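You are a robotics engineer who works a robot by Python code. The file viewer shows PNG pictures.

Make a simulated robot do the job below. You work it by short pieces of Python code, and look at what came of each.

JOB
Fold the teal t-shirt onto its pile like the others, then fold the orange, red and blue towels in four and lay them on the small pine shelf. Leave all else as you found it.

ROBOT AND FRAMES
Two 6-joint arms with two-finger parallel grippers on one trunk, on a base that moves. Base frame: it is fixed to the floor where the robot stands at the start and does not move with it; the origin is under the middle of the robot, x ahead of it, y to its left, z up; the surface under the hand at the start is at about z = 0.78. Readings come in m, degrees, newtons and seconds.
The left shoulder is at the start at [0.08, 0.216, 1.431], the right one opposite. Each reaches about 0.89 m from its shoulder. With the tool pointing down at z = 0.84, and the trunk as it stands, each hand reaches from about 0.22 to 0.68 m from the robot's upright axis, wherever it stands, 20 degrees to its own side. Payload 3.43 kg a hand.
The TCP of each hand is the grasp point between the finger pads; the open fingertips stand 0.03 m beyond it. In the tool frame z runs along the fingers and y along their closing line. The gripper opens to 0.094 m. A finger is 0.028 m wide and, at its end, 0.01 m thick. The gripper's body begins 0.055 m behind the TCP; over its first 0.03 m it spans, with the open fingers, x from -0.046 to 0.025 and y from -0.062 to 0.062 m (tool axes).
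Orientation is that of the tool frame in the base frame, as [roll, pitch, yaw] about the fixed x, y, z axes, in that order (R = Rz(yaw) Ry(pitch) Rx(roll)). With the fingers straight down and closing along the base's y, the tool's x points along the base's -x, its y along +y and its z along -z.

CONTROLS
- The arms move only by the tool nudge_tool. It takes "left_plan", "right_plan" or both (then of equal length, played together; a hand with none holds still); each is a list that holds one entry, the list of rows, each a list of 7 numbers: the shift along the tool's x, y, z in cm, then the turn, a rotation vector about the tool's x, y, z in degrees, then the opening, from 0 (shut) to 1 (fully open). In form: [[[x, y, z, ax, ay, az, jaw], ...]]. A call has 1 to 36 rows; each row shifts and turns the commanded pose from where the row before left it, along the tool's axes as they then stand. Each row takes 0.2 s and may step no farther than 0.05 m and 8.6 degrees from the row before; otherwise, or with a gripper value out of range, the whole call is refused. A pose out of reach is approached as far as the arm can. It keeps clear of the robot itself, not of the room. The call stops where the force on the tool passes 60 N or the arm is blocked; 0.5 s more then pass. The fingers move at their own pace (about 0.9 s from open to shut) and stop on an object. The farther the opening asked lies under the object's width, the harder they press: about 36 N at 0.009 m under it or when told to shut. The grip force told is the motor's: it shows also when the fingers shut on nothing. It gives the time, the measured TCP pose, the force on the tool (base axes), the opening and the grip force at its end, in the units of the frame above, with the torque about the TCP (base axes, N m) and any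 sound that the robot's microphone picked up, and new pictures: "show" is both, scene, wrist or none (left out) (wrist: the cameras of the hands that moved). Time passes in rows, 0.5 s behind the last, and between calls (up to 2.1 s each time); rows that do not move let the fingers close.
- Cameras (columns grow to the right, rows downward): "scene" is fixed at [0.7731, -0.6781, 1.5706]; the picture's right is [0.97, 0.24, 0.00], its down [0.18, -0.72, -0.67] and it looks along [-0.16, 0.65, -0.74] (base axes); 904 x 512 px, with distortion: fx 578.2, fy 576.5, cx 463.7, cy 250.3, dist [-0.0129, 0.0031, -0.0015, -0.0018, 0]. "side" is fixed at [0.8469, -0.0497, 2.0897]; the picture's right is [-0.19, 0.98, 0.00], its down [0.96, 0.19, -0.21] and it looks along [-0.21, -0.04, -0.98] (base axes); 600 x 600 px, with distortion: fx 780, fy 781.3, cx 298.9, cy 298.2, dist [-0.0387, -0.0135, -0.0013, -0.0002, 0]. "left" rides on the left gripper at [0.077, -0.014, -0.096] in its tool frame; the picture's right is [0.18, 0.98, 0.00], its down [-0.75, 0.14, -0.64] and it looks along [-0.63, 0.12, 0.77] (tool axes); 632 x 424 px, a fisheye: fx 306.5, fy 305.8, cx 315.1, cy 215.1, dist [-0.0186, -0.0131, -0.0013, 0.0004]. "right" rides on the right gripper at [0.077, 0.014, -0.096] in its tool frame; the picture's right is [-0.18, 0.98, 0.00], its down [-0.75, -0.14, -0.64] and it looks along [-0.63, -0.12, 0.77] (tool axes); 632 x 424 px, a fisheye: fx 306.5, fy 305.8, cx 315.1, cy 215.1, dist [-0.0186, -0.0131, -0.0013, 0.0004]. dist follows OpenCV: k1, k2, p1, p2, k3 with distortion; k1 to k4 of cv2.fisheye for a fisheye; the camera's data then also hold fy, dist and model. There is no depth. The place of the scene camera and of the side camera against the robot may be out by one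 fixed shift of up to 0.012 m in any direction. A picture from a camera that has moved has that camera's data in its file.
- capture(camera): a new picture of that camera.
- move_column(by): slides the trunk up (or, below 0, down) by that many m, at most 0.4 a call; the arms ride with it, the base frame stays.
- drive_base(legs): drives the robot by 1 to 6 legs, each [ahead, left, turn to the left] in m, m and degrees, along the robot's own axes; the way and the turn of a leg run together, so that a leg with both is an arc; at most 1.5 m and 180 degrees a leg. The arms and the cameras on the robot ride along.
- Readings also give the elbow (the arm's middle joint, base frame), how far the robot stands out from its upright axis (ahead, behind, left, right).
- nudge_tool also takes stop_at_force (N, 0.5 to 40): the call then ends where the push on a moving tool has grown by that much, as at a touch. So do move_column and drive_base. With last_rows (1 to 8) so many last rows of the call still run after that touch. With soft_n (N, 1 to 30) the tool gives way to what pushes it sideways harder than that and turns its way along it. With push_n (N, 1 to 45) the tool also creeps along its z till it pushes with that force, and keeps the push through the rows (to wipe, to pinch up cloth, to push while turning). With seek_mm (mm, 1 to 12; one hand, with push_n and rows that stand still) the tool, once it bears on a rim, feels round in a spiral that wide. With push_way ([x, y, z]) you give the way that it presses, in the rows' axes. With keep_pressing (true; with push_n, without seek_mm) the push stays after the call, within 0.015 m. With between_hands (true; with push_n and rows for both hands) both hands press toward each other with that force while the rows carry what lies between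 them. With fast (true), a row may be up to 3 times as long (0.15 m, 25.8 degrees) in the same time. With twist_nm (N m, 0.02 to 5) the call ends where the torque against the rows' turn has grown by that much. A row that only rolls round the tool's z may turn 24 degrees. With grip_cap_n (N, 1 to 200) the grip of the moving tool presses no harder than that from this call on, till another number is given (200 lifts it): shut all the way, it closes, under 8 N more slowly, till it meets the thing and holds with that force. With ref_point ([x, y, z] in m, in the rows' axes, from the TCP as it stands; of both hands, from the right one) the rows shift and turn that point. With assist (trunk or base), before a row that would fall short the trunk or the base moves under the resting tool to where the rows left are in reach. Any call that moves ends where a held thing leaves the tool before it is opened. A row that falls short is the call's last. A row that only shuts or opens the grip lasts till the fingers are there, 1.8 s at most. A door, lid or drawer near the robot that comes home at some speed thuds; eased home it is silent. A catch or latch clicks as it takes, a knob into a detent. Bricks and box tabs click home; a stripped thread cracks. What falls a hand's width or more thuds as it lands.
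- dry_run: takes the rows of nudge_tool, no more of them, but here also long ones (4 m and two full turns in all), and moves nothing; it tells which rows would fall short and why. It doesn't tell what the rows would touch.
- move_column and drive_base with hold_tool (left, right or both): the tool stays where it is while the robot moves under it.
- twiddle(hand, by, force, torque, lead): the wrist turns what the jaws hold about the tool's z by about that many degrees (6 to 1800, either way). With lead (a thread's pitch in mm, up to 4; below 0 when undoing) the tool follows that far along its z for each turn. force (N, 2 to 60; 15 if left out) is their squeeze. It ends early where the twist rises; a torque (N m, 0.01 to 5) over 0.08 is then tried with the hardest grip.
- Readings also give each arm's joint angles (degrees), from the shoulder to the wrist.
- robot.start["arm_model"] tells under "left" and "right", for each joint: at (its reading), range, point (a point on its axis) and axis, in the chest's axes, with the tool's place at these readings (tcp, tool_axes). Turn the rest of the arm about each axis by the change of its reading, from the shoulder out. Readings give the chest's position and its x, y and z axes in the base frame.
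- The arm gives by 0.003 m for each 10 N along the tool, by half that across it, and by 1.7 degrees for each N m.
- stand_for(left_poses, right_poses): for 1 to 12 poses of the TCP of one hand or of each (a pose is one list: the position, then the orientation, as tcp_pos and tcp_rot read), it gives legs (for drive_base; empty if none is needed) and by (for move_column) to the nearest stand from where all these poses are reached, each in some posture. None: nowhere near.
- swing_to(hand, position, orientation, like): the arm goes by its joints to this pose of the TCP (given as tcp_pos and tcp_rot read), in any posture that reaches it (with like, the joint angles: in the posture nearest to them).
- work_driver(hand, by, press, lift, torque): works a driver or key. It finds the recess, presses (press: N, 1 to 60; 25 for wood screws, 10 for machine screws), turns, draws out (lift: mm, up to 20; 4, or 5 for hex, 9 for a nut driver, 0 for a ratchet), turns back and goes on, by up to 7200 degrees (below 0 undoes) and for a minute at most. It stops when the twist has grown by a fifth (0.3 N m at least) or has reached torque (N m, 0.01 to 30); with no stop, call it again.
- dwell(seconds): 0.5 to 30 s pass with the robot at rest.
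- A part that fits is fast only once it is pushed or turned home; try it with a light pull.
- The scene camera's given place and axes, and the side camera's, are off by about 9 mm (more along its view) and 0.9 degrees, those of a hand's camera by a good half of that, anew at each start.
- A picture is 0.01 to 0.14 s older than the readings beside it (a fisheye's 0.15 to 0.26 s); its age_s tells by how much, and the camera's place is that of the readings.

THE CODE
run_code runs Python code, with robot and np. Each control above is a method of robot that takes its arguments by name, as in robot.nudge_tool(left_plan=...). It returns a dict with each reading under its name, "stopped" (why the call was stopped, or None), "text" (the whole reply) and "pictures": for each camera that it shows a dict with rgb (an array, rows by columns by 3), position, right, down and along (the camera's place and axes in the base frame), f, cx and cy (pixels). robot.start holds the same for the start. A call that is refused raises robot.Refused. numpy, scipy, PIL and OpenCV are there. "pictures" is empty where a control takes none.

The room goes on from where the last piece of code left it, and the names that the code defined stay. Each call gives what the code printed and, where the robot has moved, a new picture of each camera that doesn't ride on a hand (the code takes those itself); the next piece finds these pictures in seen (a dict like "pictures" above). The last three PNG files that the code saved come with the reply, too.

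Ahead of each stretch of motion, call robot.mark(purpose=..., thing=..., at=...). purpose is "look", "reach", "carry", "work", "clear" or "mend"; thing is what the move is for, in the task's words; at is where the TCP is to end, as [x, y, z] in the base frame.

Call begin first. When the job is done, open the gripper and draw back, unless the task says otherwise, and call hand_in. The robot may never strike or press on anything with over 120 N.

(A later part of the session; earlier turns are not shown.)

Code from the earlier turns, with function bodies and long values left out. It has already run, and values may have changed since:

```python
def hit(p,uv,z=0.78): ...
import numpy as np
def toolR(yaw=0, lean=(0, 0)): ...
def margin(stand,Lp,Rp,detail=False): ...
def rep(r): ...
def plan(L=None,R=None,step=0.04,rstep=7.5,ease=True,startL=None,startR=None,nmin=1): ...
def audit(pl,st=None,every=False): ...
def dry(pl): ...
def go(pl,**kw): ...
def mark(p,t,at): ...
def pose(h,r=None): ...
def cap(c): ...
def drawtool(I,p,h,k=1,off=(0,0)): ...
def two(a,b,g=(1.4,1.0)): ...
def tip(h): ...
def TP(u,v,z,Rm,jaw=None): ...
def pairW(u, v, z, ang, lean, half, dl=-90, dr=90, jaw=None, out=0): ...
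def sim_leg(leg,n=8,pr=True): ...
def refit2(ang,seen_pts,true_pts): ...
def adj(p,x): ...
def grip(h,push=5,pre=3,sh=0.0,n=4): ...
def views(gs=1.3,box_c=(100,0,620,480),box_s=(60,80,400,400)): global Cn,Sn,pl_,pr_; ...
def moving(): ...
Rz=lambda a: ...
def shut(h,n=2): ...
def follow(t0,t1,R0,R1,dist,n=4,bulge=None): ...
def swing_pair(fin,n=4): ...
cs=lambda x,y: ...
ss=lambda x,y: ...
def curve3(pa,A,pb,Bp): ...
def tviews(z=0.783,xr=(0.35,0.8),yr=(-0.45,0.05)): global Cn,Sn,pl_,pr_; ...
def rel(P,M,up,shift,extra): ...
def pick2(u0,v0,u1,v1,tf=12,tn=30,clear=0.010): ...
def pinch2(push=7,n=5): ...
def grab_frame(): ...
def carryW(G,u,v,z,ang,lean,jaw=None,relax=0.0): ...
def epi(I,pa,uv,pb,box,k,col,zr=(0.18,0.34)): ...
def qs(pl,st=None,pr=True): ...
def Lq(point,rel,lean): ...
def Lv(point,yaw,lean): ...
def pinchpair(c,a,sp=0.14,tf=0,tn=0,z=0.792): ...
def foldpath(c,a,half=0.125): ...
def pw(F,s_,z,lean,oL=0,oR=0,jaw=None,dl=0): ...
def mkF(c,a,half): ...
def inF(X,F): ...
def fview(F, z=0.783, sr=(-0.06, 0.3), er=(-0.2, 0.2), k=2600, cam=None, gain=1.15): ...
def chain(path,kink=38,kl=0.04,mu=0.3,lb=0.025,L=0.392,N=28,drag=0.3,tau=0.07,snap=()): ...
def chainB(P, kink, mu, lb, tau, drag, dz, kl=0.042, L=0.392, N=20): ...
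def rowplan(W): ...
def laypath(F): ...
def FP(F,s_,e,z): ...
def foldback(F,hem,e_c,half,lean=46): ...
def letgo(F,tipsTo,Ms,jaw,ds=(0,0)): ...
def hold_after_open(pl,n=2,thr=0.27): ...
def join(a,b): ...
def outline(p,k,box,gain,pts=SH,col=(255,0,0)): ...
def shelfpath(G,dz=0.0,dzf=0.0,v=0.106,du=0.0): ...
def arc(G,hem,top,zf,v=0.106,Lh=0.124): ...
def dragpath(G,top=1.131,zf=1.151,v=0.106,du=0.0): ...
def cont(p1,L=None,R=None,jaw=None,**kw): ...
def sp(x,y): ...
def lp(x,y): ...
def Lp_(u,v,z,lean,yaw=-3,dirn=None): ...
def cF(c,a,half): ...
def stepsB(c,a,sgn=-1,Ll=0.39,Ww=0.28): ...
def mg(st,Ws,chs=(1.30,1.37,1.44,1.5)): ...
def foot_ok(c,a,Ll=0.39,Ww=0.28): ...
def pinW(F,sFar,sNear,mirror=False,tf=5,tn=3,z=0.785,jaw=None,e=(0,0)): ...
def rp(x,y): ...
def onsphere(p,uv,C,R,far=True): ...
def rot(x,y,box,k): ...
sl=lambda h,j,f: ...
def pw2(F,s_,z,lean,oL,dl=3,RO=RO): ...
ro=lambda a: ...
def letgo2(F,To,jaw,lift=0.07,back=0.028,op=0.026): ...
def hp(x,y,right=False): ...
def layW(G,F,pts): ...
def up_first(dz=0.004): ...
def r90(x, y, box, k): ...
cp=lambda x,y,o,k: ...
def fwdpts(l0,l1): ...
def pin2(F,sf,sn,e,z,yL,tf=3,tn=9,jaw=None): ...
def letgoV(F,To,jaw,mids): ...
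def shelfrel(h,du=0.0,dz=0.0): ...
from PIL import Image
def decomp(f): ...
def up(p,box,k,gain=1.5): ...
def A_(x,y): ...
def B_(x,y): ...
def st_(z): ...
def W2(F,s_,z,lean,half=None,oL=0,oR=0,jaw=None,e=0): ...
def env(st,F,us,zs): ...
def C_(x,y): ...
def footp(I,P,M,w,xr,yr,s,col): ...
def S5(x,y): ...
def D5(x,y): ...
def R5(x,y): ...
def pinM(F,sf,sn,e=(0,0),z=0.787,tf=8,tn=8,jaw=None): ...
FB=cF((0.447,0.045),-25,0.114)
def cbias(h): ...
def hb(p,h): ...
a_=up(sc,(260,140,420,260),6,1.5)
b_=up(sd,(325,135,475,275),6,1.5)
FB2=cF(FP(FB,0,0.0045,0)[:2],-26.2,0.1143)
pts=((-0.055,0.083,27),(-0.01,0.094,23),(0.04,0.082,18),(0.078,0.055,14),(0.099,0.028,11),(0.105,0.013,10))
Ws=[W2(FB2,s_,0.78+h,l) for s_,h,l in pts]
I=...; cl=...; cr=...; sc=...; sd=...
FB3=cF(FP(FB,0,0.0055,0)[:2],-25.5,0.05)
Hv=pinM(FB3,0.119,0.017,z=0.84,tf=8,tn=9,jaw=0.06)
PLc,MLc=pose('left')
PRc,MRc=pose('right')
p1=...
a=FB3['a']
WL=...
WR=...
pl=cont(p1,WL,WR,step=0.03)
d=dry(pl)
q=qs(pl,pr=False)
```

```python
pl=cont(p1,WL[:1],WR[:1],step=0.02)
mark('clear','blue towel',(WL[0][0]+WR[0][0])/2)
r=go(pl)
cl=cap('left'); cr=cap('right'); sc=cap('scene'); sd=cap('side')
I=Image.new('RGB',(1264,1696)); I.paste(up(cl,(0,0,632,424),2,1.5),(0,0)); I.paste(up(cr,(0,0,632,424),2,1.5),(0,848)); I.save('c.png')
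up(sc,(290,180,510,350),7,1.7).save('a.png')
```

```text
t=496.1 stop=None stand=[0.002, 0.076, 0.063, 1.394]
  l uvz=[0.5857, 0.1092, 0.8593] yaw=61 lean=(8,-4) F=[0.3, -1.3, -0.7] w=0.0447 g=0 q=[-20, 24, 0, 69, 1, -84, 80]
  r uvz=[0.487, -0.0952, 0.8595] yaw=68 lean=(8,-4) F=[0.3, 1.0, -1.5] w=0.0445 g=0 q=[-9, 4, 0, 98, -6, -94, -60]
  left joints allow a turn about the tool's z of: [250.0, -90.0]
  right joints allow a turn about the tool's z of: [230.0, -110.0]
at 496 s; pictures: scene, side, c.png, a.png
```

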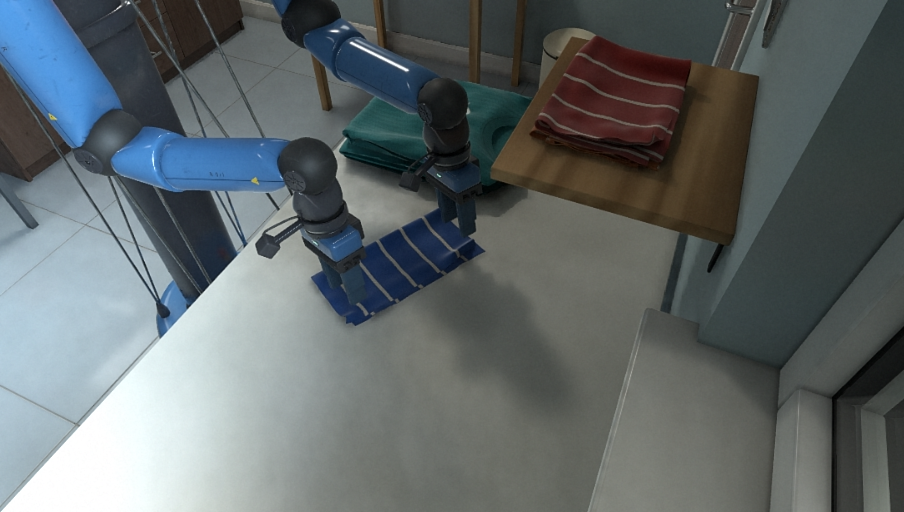

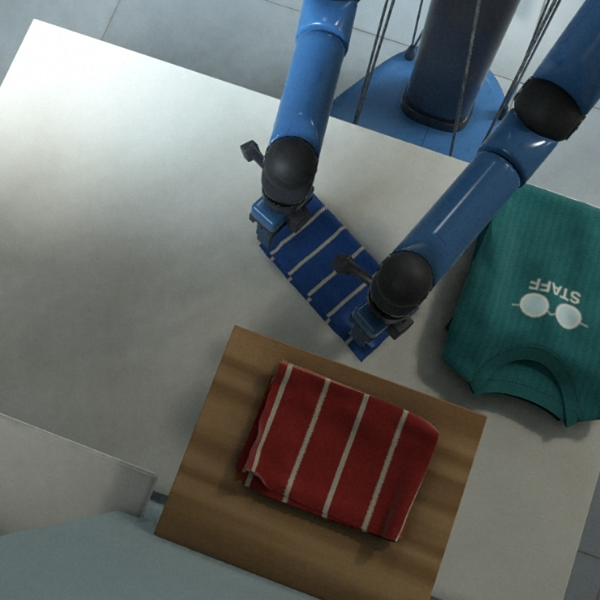

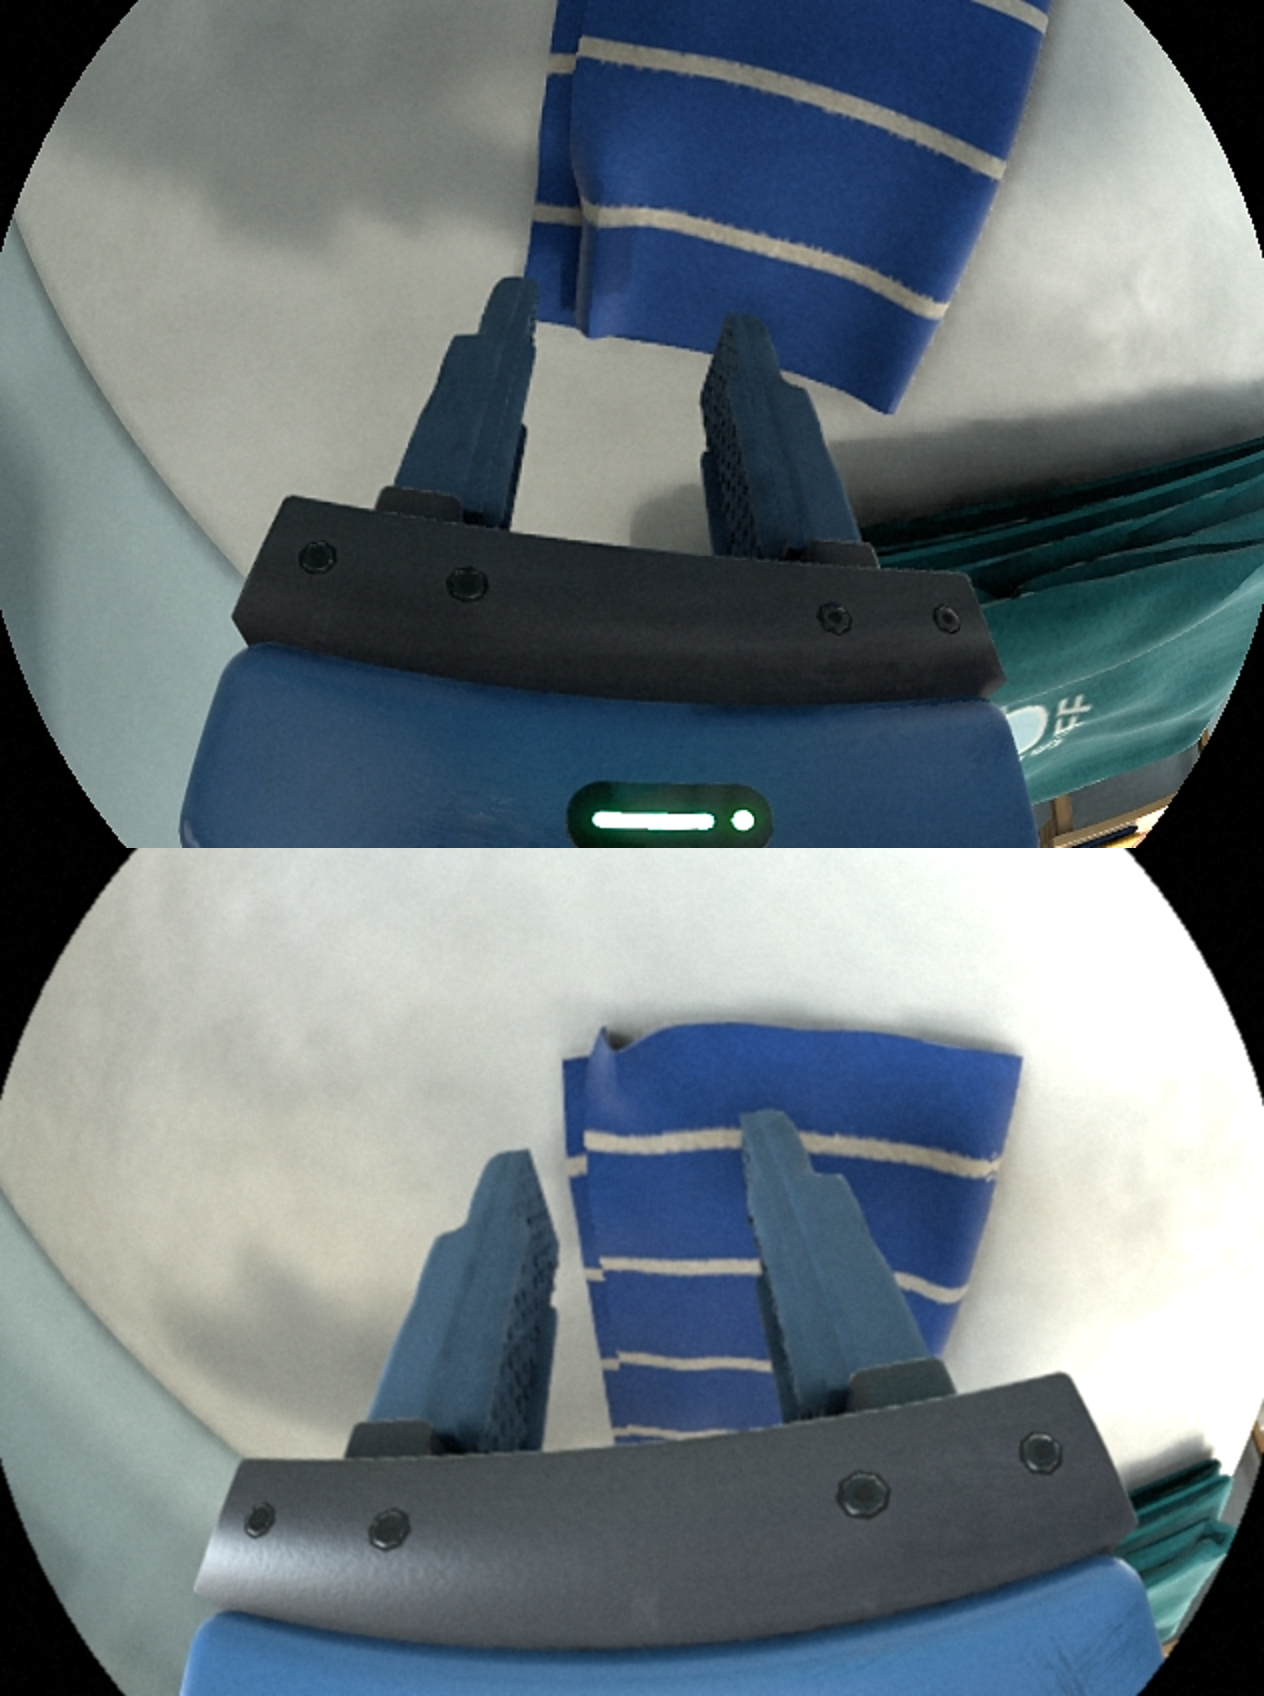

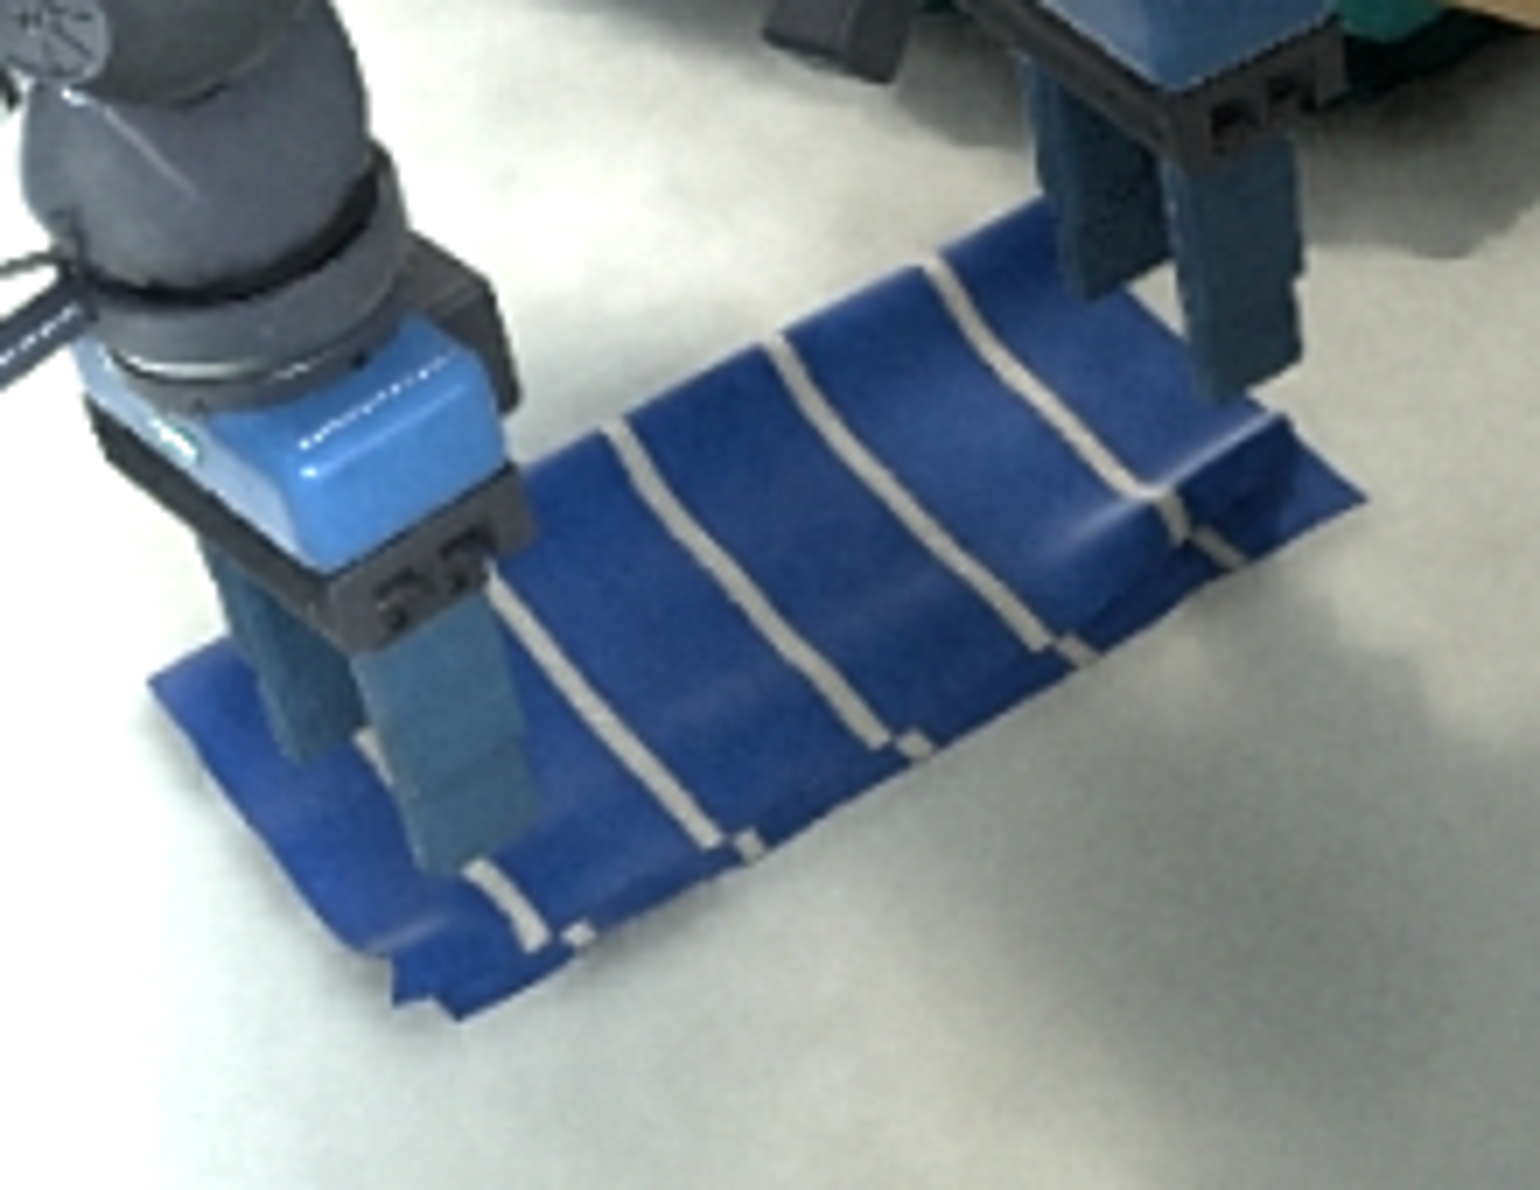

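```python
Hv=pinM(FB3,0.115,0.015,z=0.835,tf=8,tn=10,jaw=0.062)
WL=[TP(*FP(FB3,0.05,0.065,0.85),Rz(a)@toolR(42,(9,0)),0.055),Hv[0]]
WR=[TP(*FP(FB3,0.116,-0.065,0.85),Rz(a)@toolR(138,(0,3)),0.055),Hv[1]]
pl=plan(WL,WR,step=0.03); audit(pl); d=dry(pl)
if 'every row' in d['text']:
    mark('reach','blue towel',(Hv[0][0]+Hv[1][0])/2)
    r=go(pl)
    cl=cap('left'); cr=cap('right'); sc=cap('scene'); sd=cap('side')
    I=Image.new('RGB',(1264,1696)); I.paste(up(cl,(0,0,632,424),2,1.5),(0,0)); I.paste(up(cr,(0,0,632,424),2,1.5),(0,848)); I.save('c.png')
    ims=[fview(FB3,0.785,(-0.04,0.17),(-0.17,0.17),2700,c,1.5) for c in (sd,sc,hb(cl,'left'),hb(cr,'right'))]
    I=Image.new('RGB',(ims[0].width*2,ims[0].height*2))
    for i,m in enumerate(ims): I.paste(m,((i%2)*m.width,(i//2)*m.height))
    I.save('a.png'); print(inF(tip('left'),FB3),inF(tip('right'),FB3))
```

```text
rows 14 tightest [((0.014, 14), 'two'), ((0.04, 13), 'leftcol'), ((0.054, 0), 'rightcol'), ((0.054, 9), 'rightj6')]
DRY every row is in reach
t=499.4 stop=None stand=[0.002, 0.076, 0.063, 1.394]
  l uvz=[0.4583, 0.0464, 0.8671] yaw=-26 lean=(9,-4) F=[-0.0, 0.2, -0.8] w=0.0627 g=0 q=[-34, 10, 0, 92, -2, -92, 8]
  r uvz=[0.5573, -0.0013, 0.8672] yaw=154 lean=(-7,4) F=[-0.1, 0.3, 0.4] w=0.0615 g=0 q=[-14, 27, 0, 67, 5, -100, -140]
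  left joints allow a turn about the tool's z of: [180.0, -160.0]
  right joints allow a turn about the tool's z of: [310.0, -30.0]
[0.015 0.001 0.838] [0.115 0.    0.838]
at 499 s; pictures: scene, side, c.png, a.png
```

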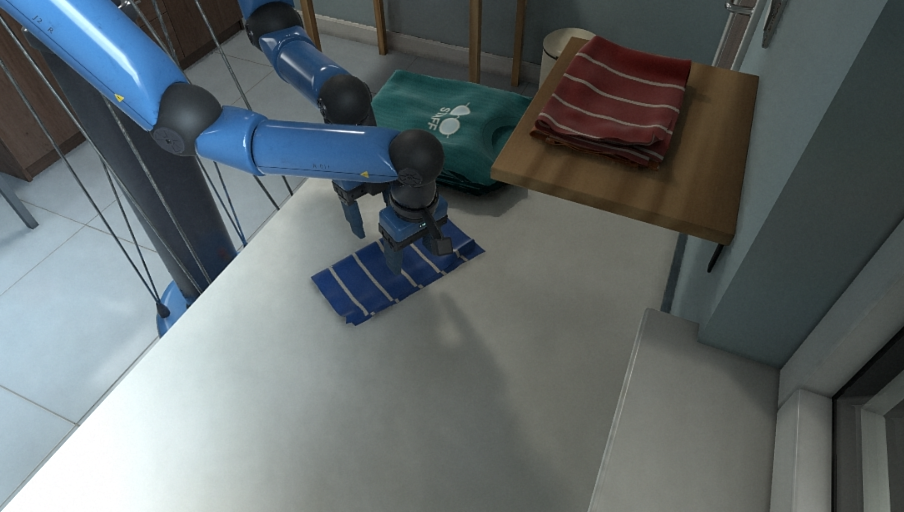

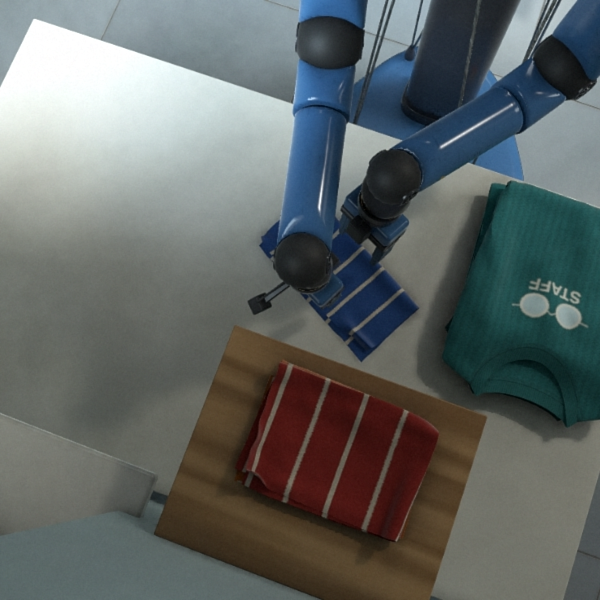

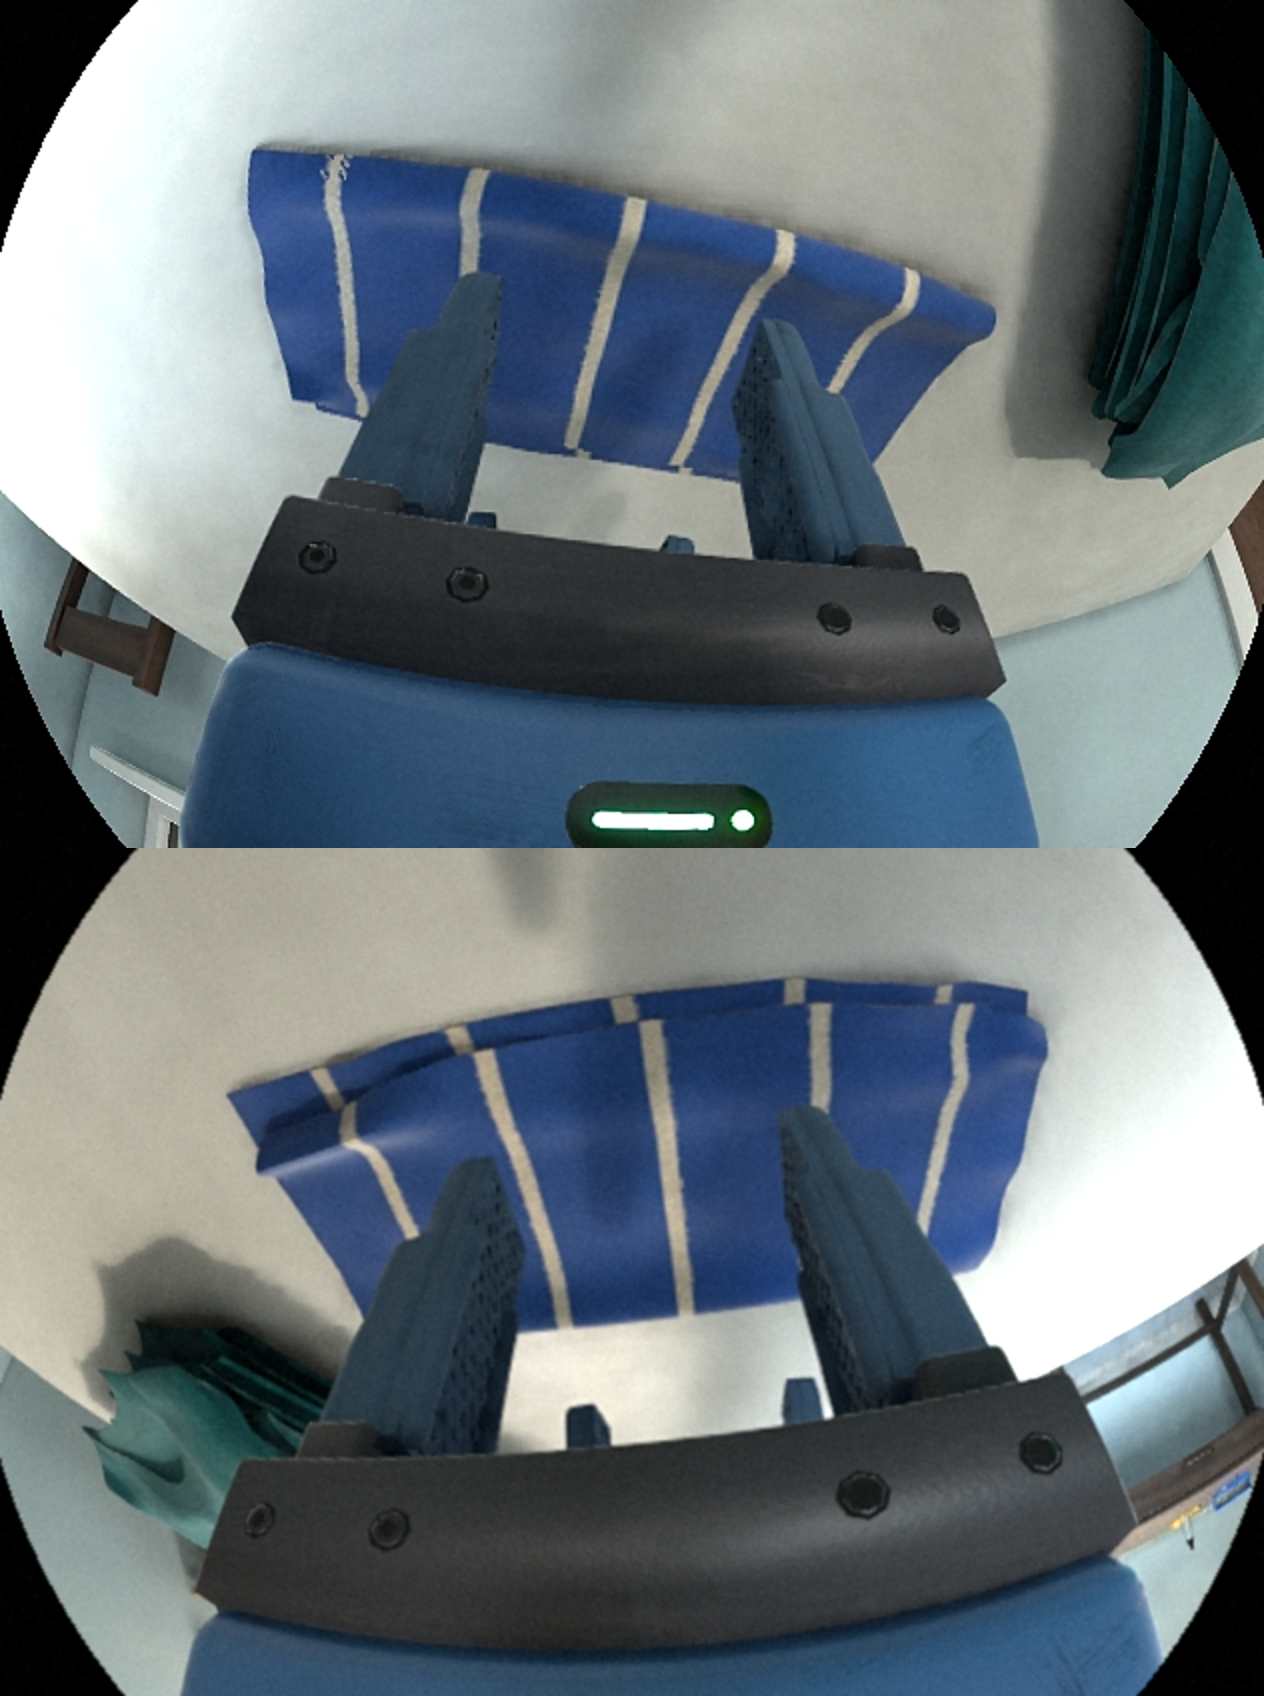

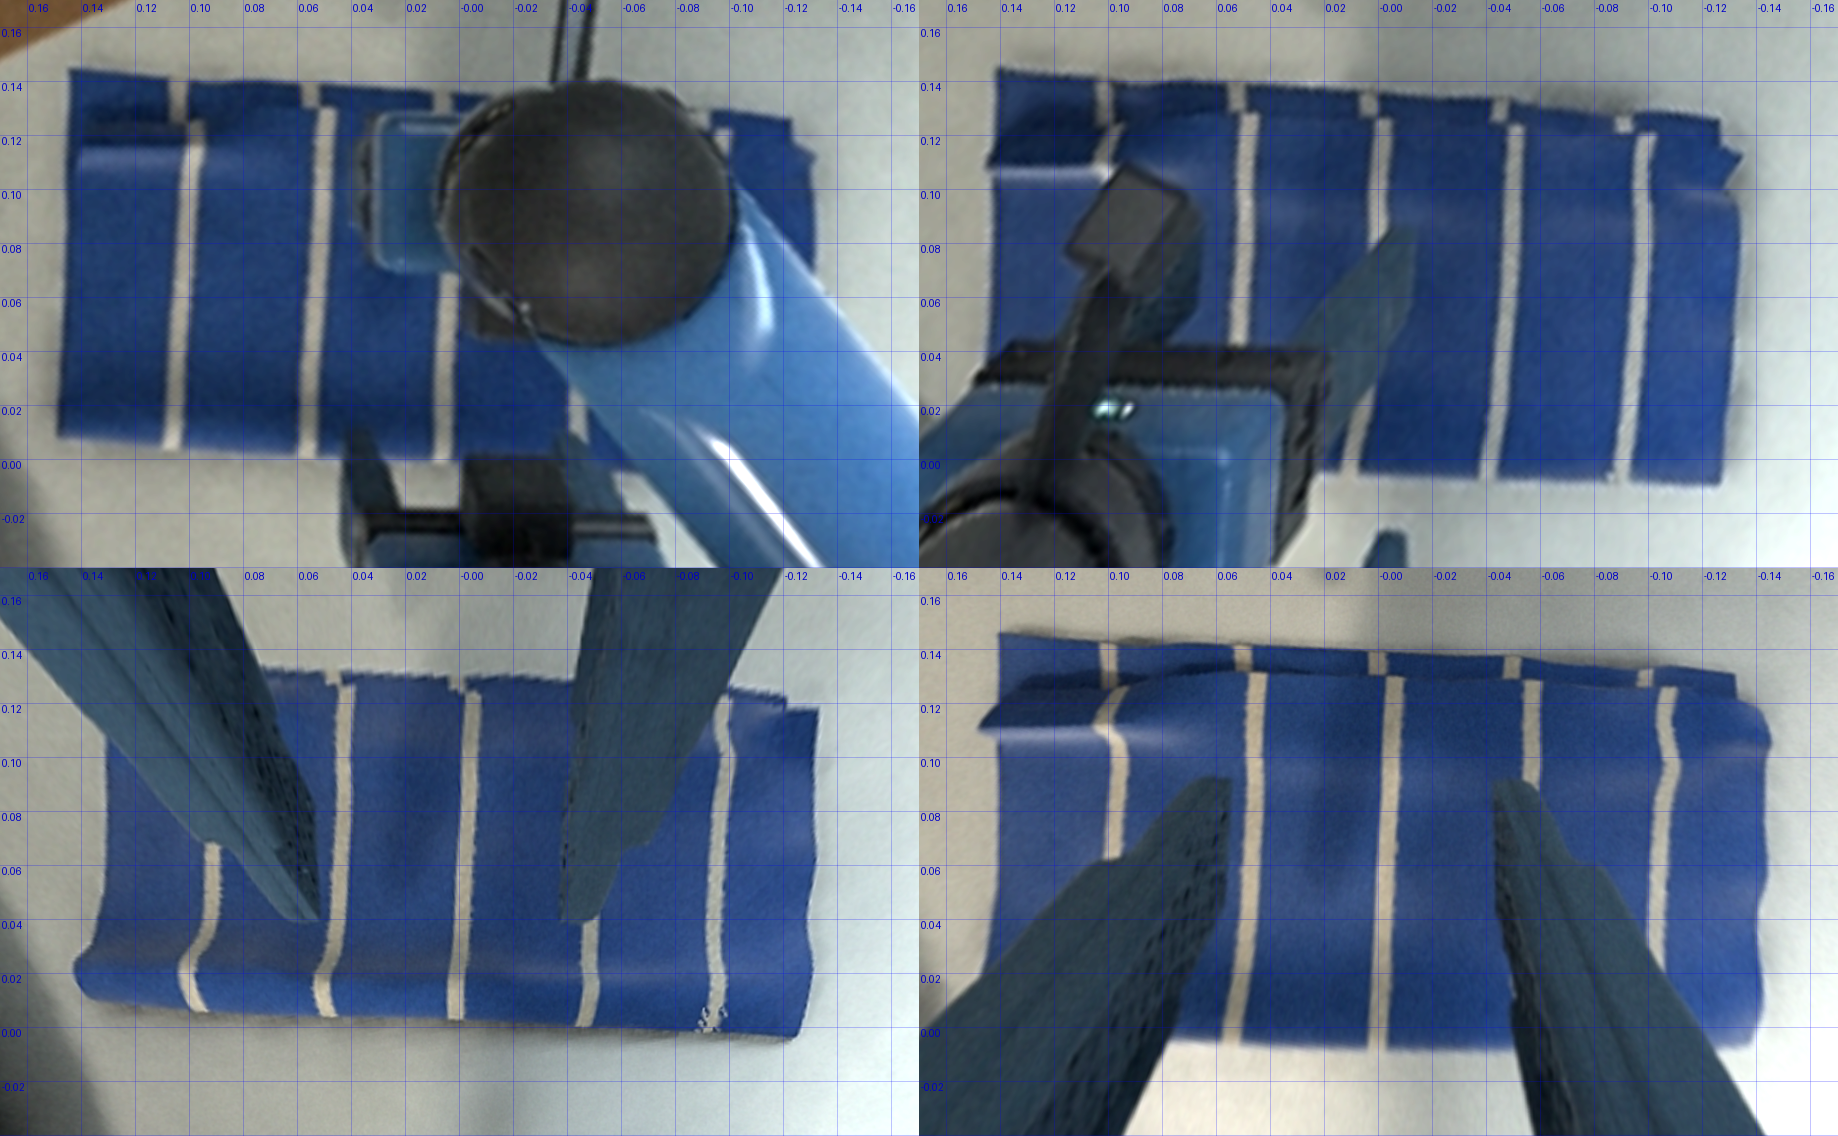

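```python
FB4=cF(FP(FB3,0,0.0045,0)[:2],-27.8,0.046)
Pn=pinM(FB4,0.111,0.019,z=0.787,tf=8,tn=10,jaw=0.062)
pl=plan([Pn[0]],[Pn[1]],step=0.018); audit(pl); d=dry(pl)
if 'every row' in d['text']:
    mark('work','blue towel',(Pn[0][0]+Pn[1][0])/2)
    r=go(pl)
    if not r['stopped']:
        r=pinch2(7,7)
    cl=cap('left'); cr=cap('right'); sc=cap('scene'); sd=cap('side')
    I=Image.new('RGB',(1264,1696)); I.paste(up(cl,(0,0,632,424),2,1.5),(0,0)); I.paste(up(cr,(0,0,632,424),2,1.5),(0,848)); I.save('c.png')
    up(sc,(290,180,510,350),7,1.7).save('a.png')
```

```text
rows 5 tightest [((0.014, 0), 'two'), ((0.04, 0), 'leftcol'), ((0.049, 5), 'rightreach'), ((0.061, 0), 'rightj6')]
DRY every row is in reach
t=501.0 stop=None stand=[0.002, 0.076, 0.063, 1.394]
  l uvz=[0.4631, 0.0472, 0.8183] yaw=-28 lean=(9,-5) F=[0.7, -1.3, 0.4] w=0.0598 g=0 q=[-33, 10, 0, 83, -1, -82, 6]
  r uvz=[0.5529, 0.0001, 0.8178] yaw=152 lean=(-7,4) F=[1.7, 0.5, 0.9] w=0.0615 g=0 q=[-14, 28, 0, 57, 6, -91, -138]
  left joints allow a turn about the tool's z of: [170.0, -160.0]
  right joints allow a turn about the tool's z of: [310.0, -30.0]
t=502.8 stop=None stand=[0.001, 0.077, 0.063, 1.394]
  l uvz=[0.4643, 0.0462, 0.8131] yaw=-28 lean=(9,-5) F=[-1.0, 0.1, 7.8] w=0.0600 g=1 q=[-33, 10, 0, 81, -1, -81, 6]
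  r uvz=[0.5526, 0.001, 0.8142] yaw=152 lean=(-7,4) F=[1.8, 0.2, 3.7] w=0.0615 g=0 q=[-14, 28, 0, 56, 5, -90, -138]
  left_mean force: [0.12, -0.17, 4.98]
  right_mean force: [1.59, 0.19, 2.78]
  left joints allow a turn about the tool's z of: [170.0, -160.0]
  right joints allow a turn about the tool's z of: [310.0, -30.0]
t=510.8 stop=None stand=[0.001, 0.076, 0.057, 1.394]
  l uvz=[0.4646, 0.0457, 0.8131] yaw=-28 lean=(9,-5) F=[0.8, -0.5, 5.7] w=0.0053 g=7 q=[-33, 10, 0, 81, -1, -81, 6]
  r uvz=[0.5521, 0.0008, 0.8139] yaw=152 lean=(-7,4) F=[-0.2, -0.2, 9.0] w=0.0035 g=36 q=[-14, 28, 0, 56, 5, -89, -138]
  left_mean force: [0.16, -0.64, 7.07]
  right_mean force: [0.83, -0.52, 6.9]
  left joints allow a turn about the tool's z of: [170.0, -160.0]
  right joints allow a turn about the tool's z of: [310.0, -30.0]
at 511 s; pictures: scene, side, c.png, a.png
```

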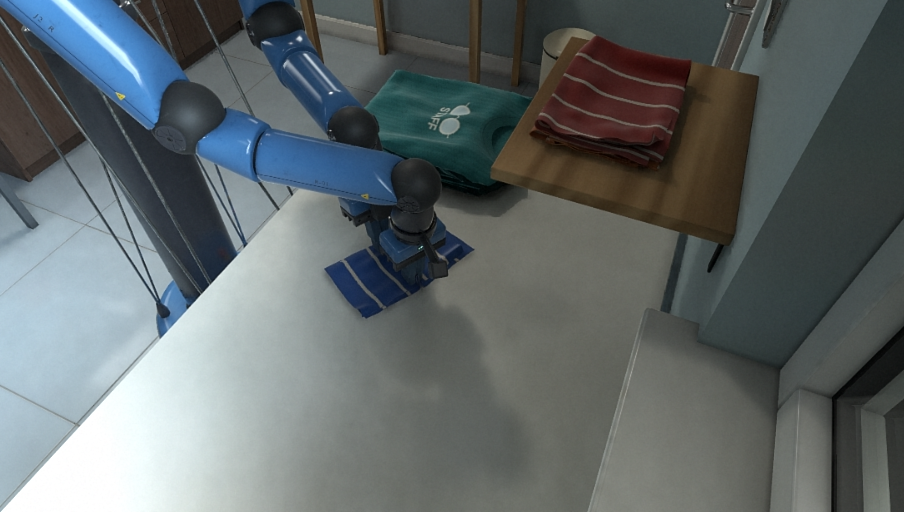

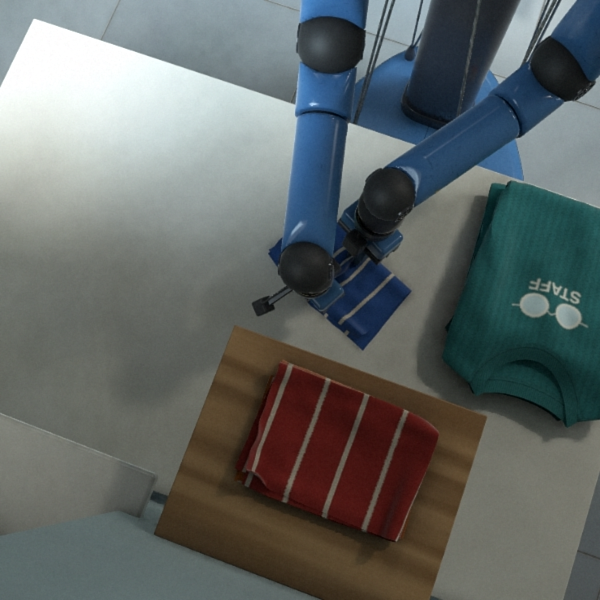

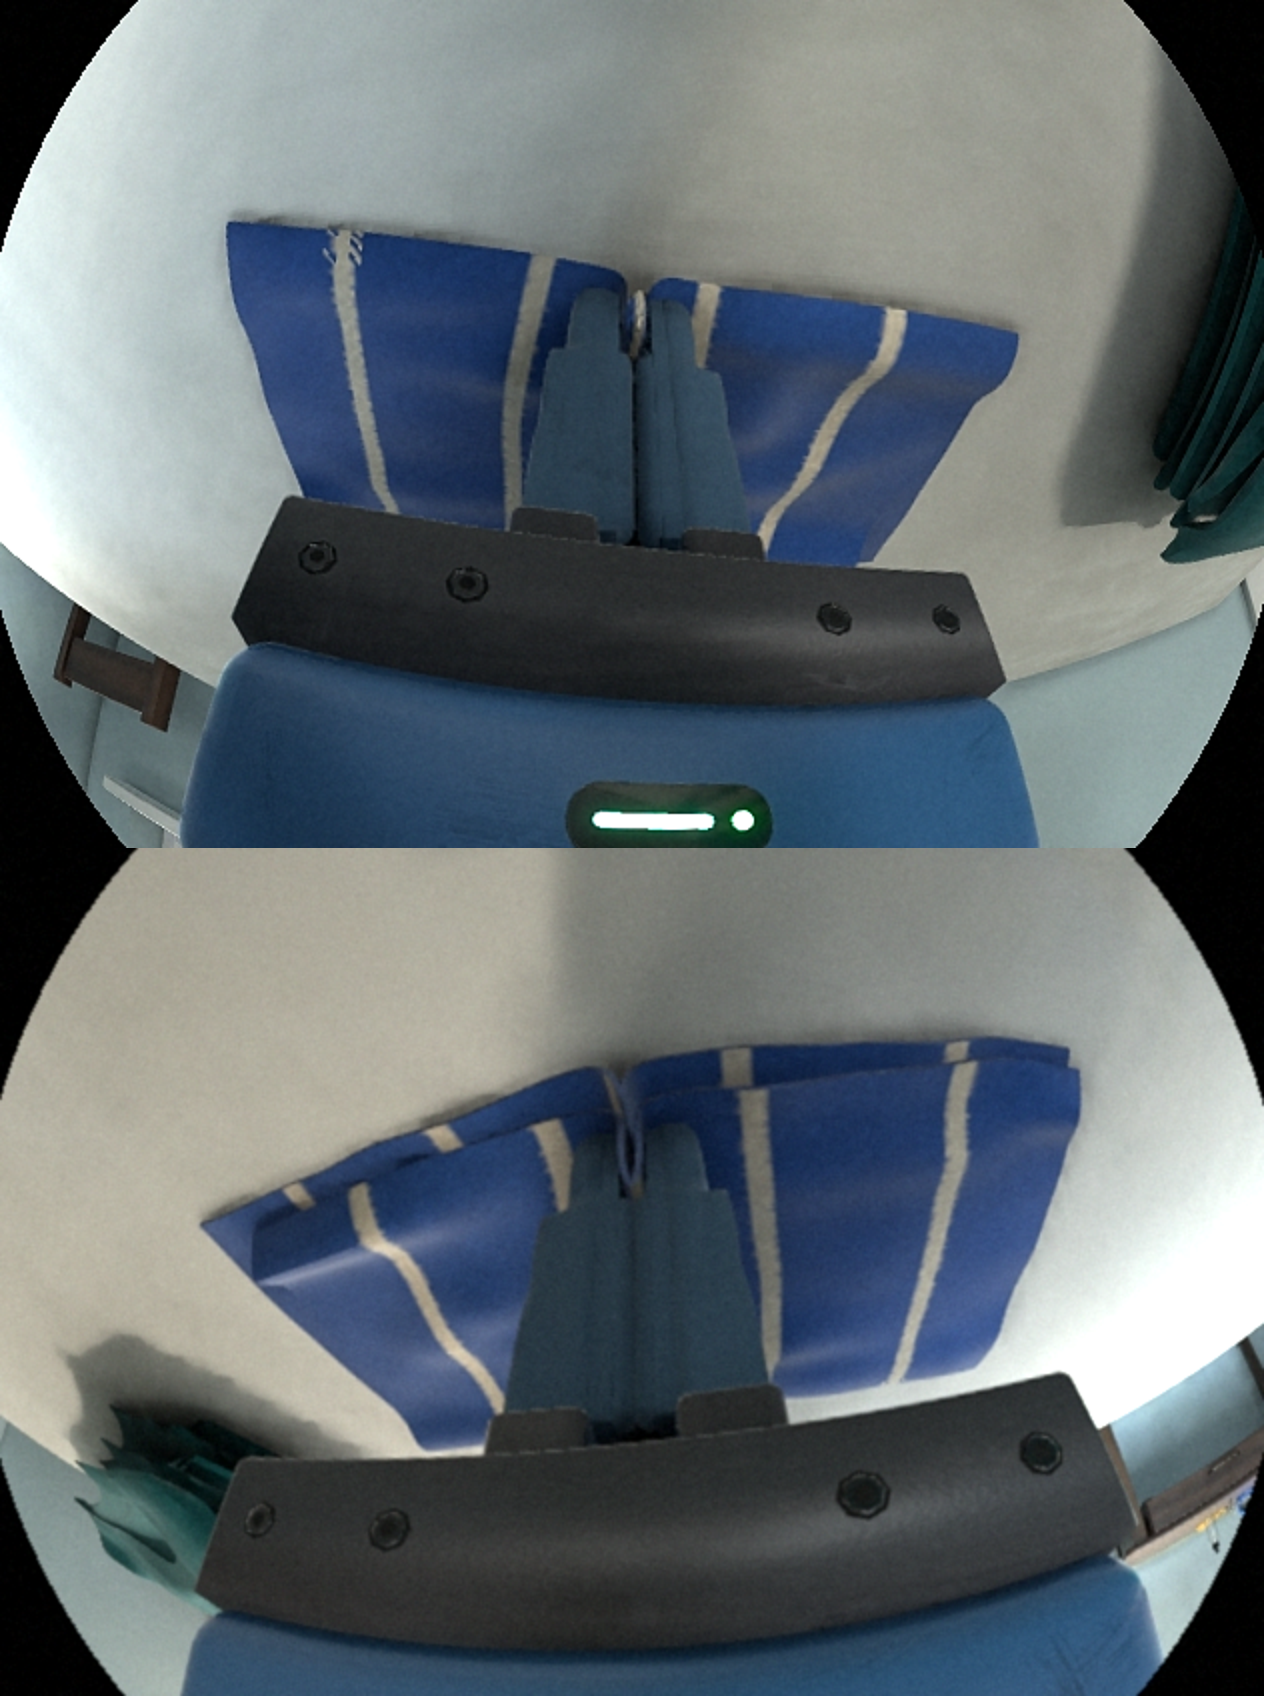

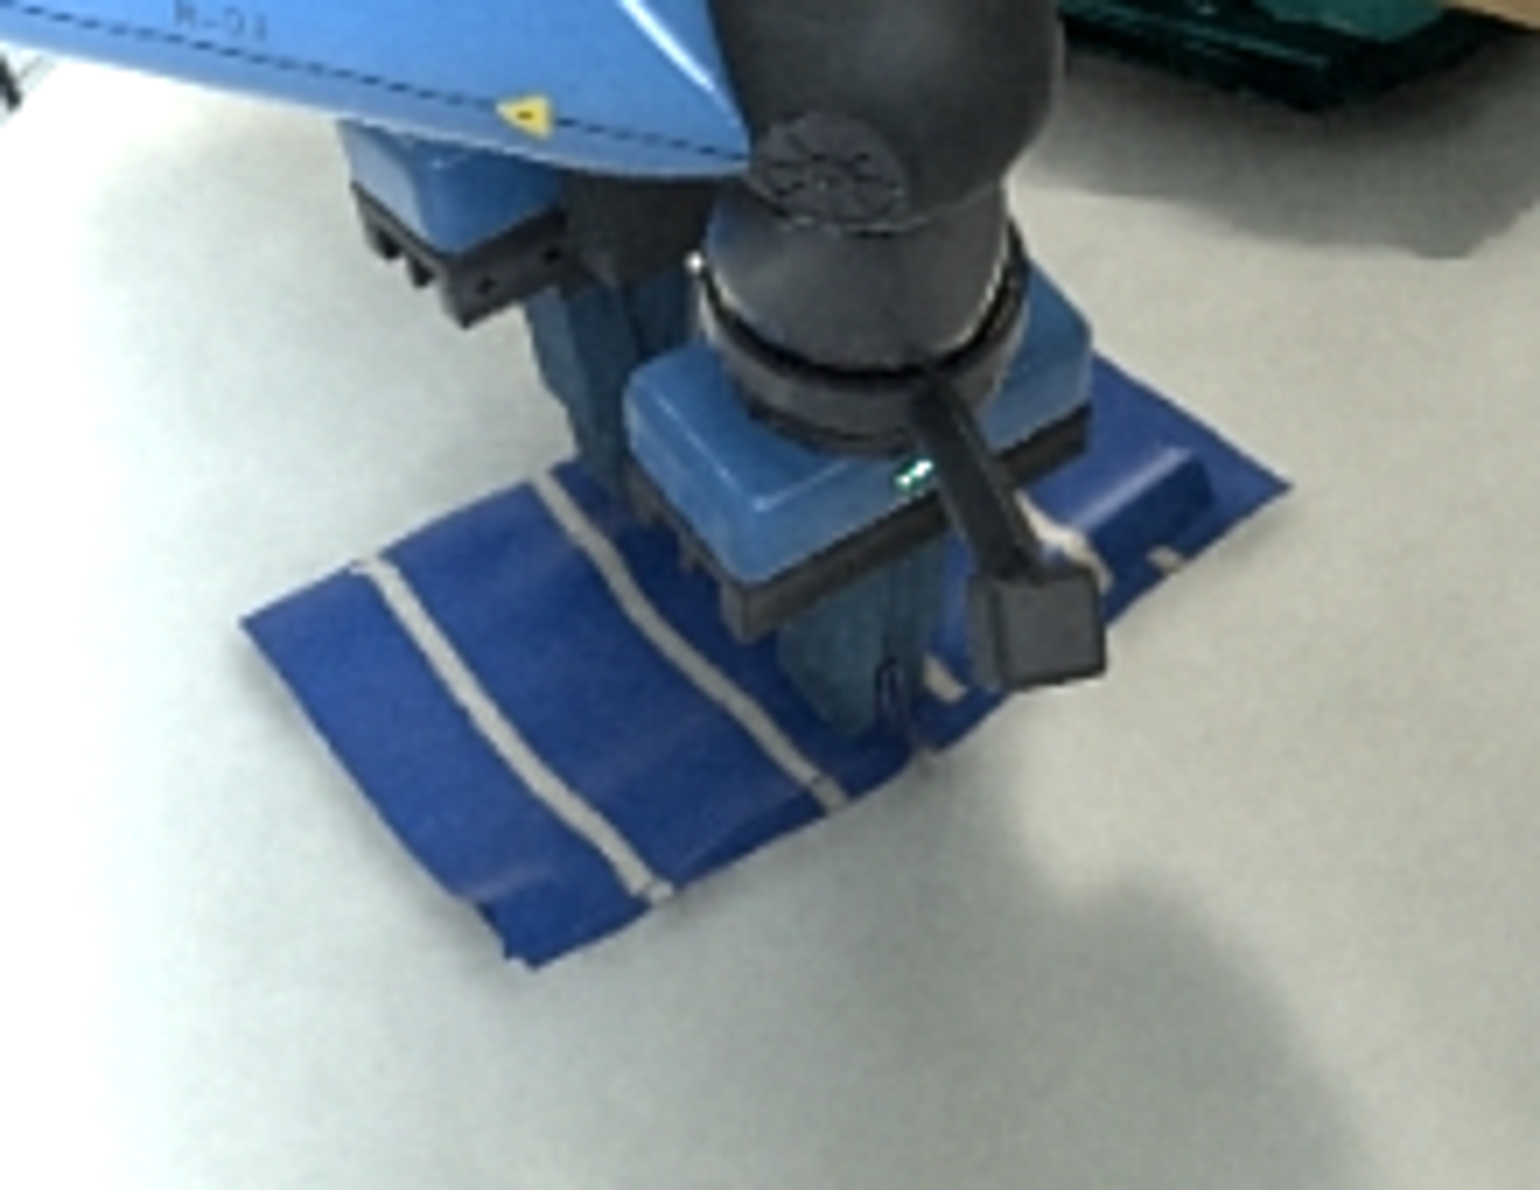

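```python
r=rep(robot.nudge_tool(left_plan=[[[0,0,0,0,0,0,0.0]]*3],grip_cap_n=24))
G=grab_frame(); print(G['ang'],G['m']); print({h:(G['loc'][h][0].round(3),G['loc'][h][1].round(2).tolist()) for h in G['loc']})
```

```text
t=511.8 stop=None stand=[0.001, 0.076, 0.057, 1.394]
  l uvz=[0.4646, 0.0459, 0.8132] yaw=-28 lean=(9,-5) F=[1.8, -2.5, 5.2] w=0.0042 g=23 q=[-33, 10, 0, 81, -1, -81, 5]
  r uvz=[0.5521, 0.0009, 0.8139] yaw=152 lean=(-7,4) F=[0.3, -0.5, 7.9] w=0.0035 g=36 q=[-14, 28, 0, 56, 5, -89, -138]
  left_mean force: [1.22, -1.61, 5.34]
  right_mean force: [0.21, -0.48, 7.9]
  left joints allow a turn about the tool's z of: [170.0, -160.0]
62.82318256438947 [0.5089683  0.02301424 0.78394   ]
{'left': (array([ 0.   ,  0.044, -0.   ]), [[0.01, 1.0, -0.0], [0.98, -0.01, -0.18], [-0.18, -0.0, -0.98]]), 'right': (array([ 0.   , -0.044,  0.   ]), [[-0.01, -1.0, -0.0], [-0.99, 0.01, 0.14], [-0.14, 0.0, -0.99]])}
at 512 s; pictures: scene, side
```

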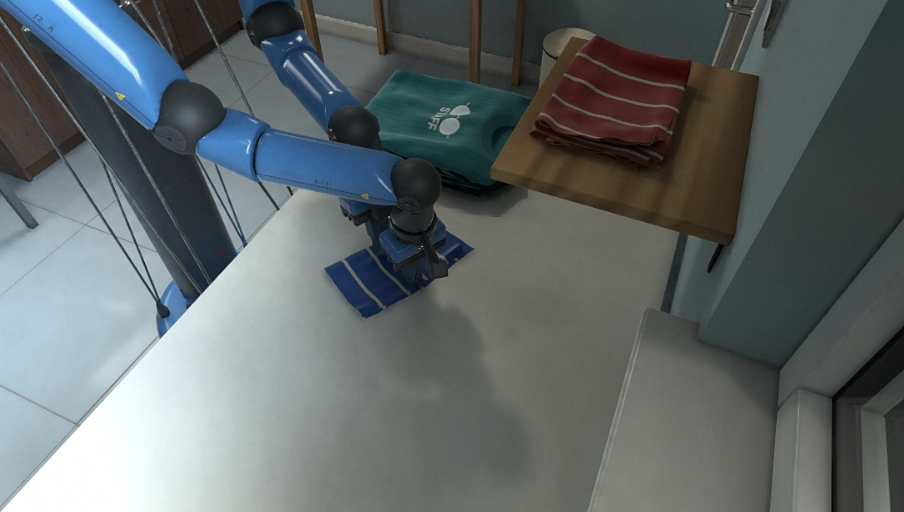

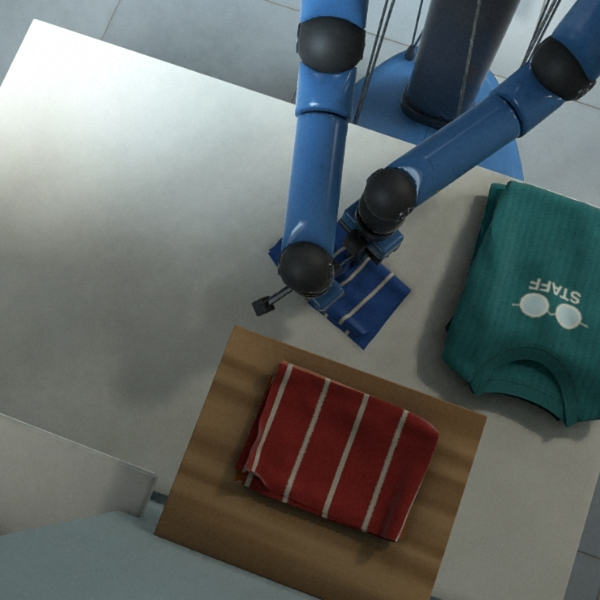

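```python
m=G['m']
W0=carryW(G,m[0],m[1],0.83,G['ang'],0)
pl=cont(up_first(0.005),[W0[0]],[W0[1]],step=0.016); d=dry(pl)
if 'every row' in d['text']:
    mark('carry','blue towel',(0.75,0.115,1.19))
    r=go(pl)
    cl=cap('left'); cr=cap('right'); sc=cap('scene'); sd=cap('side')
    I=Image.new('RGB',(1264,1696)); I.paste(up(cl,(0,0,632,424),2,1.5),(0,0)); I.paste(up(cr,(0,0,632,424),2,1.5),(0,848)); I.save('c.png')
    up(sc,(290,180,510,350),7,1.7).save('a.png')
S=st_(1.503)
for p_ in ((0.53,0.04,1.06,40,12),(0.58,0.07,1.19,18,35),(0.645,0.10,1.30,2,60),(0.76,0.115,1.32,0,70),(0.91,0.115,1.285,0,74),(0.84,0.115,1.22,0,68),(0.77,0.115,1.176,0,56)):
    print(p_,margin(S,*carryW(G,*p_),True))
```

```text
DRY every row is in reach
t=513.2 stop=None stand=[0.002, 0.076, 0.063, 1.393]
  l uvz=[0.465, 0.0466, 0.8563] yaw=-28 lean=(9,-5) F=[0.3, -1.2, -1.8] w=0.0042 g=23 q=[-33, 10, 0, 89, -1, -89, 5]
  r uvz=[0.552, 0.0005, 0.8564] yaw=152 lean=(-7,4) F=[0.5, -0.1, -1.5] w=0.0035 g=36 q=[-14, 26, 0, 66, 5, -98, -137]
  left joints allow a turn about the tool's z of: [170.0, -160.0]
  right joints allow a turn about the tool's z of: [310.0, -30.0]
(0.53, 0.04, 1.06, 40, 12) [(0.022, 'rightj6'), (0.036, 'leftj6'), (0.036, 'two')]
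(0.58, 0.07, 1.19, 18, 35) [(0.036, 'two'), (0.042, 'leftj6'), (0.048, 'leftcol')]
(0.645, 0.1, 1.3, 2, 60) [(0.036, 'two'), (0.058, 'rightcol'), (0.064, 'leftcol')]
(0.76, 0.115, 1.32, 0, 70) [(0.036, 'two'), (0.071, 'rightcol'), (0.085, 'leftcol')]
(0.91, 0.115, 1.285, 0, 74) [(0.034, 'rightreach'), (0.036, 'two'), (0.05, 'leftreach')]
(0.84, 0.115, 1.22, 0, 68) [(0.036, 'two'), (0.058, 'leftshelf'), (0.058, 'rightshelf')]
(0.77, 0.115, 1.176, 0, 56) [(0.036, 'two'), (0.048, 'leftshelf'), (0.048, 'rightshelf')]
at 513 s; pictures: scene, side, c.png, a.png
```

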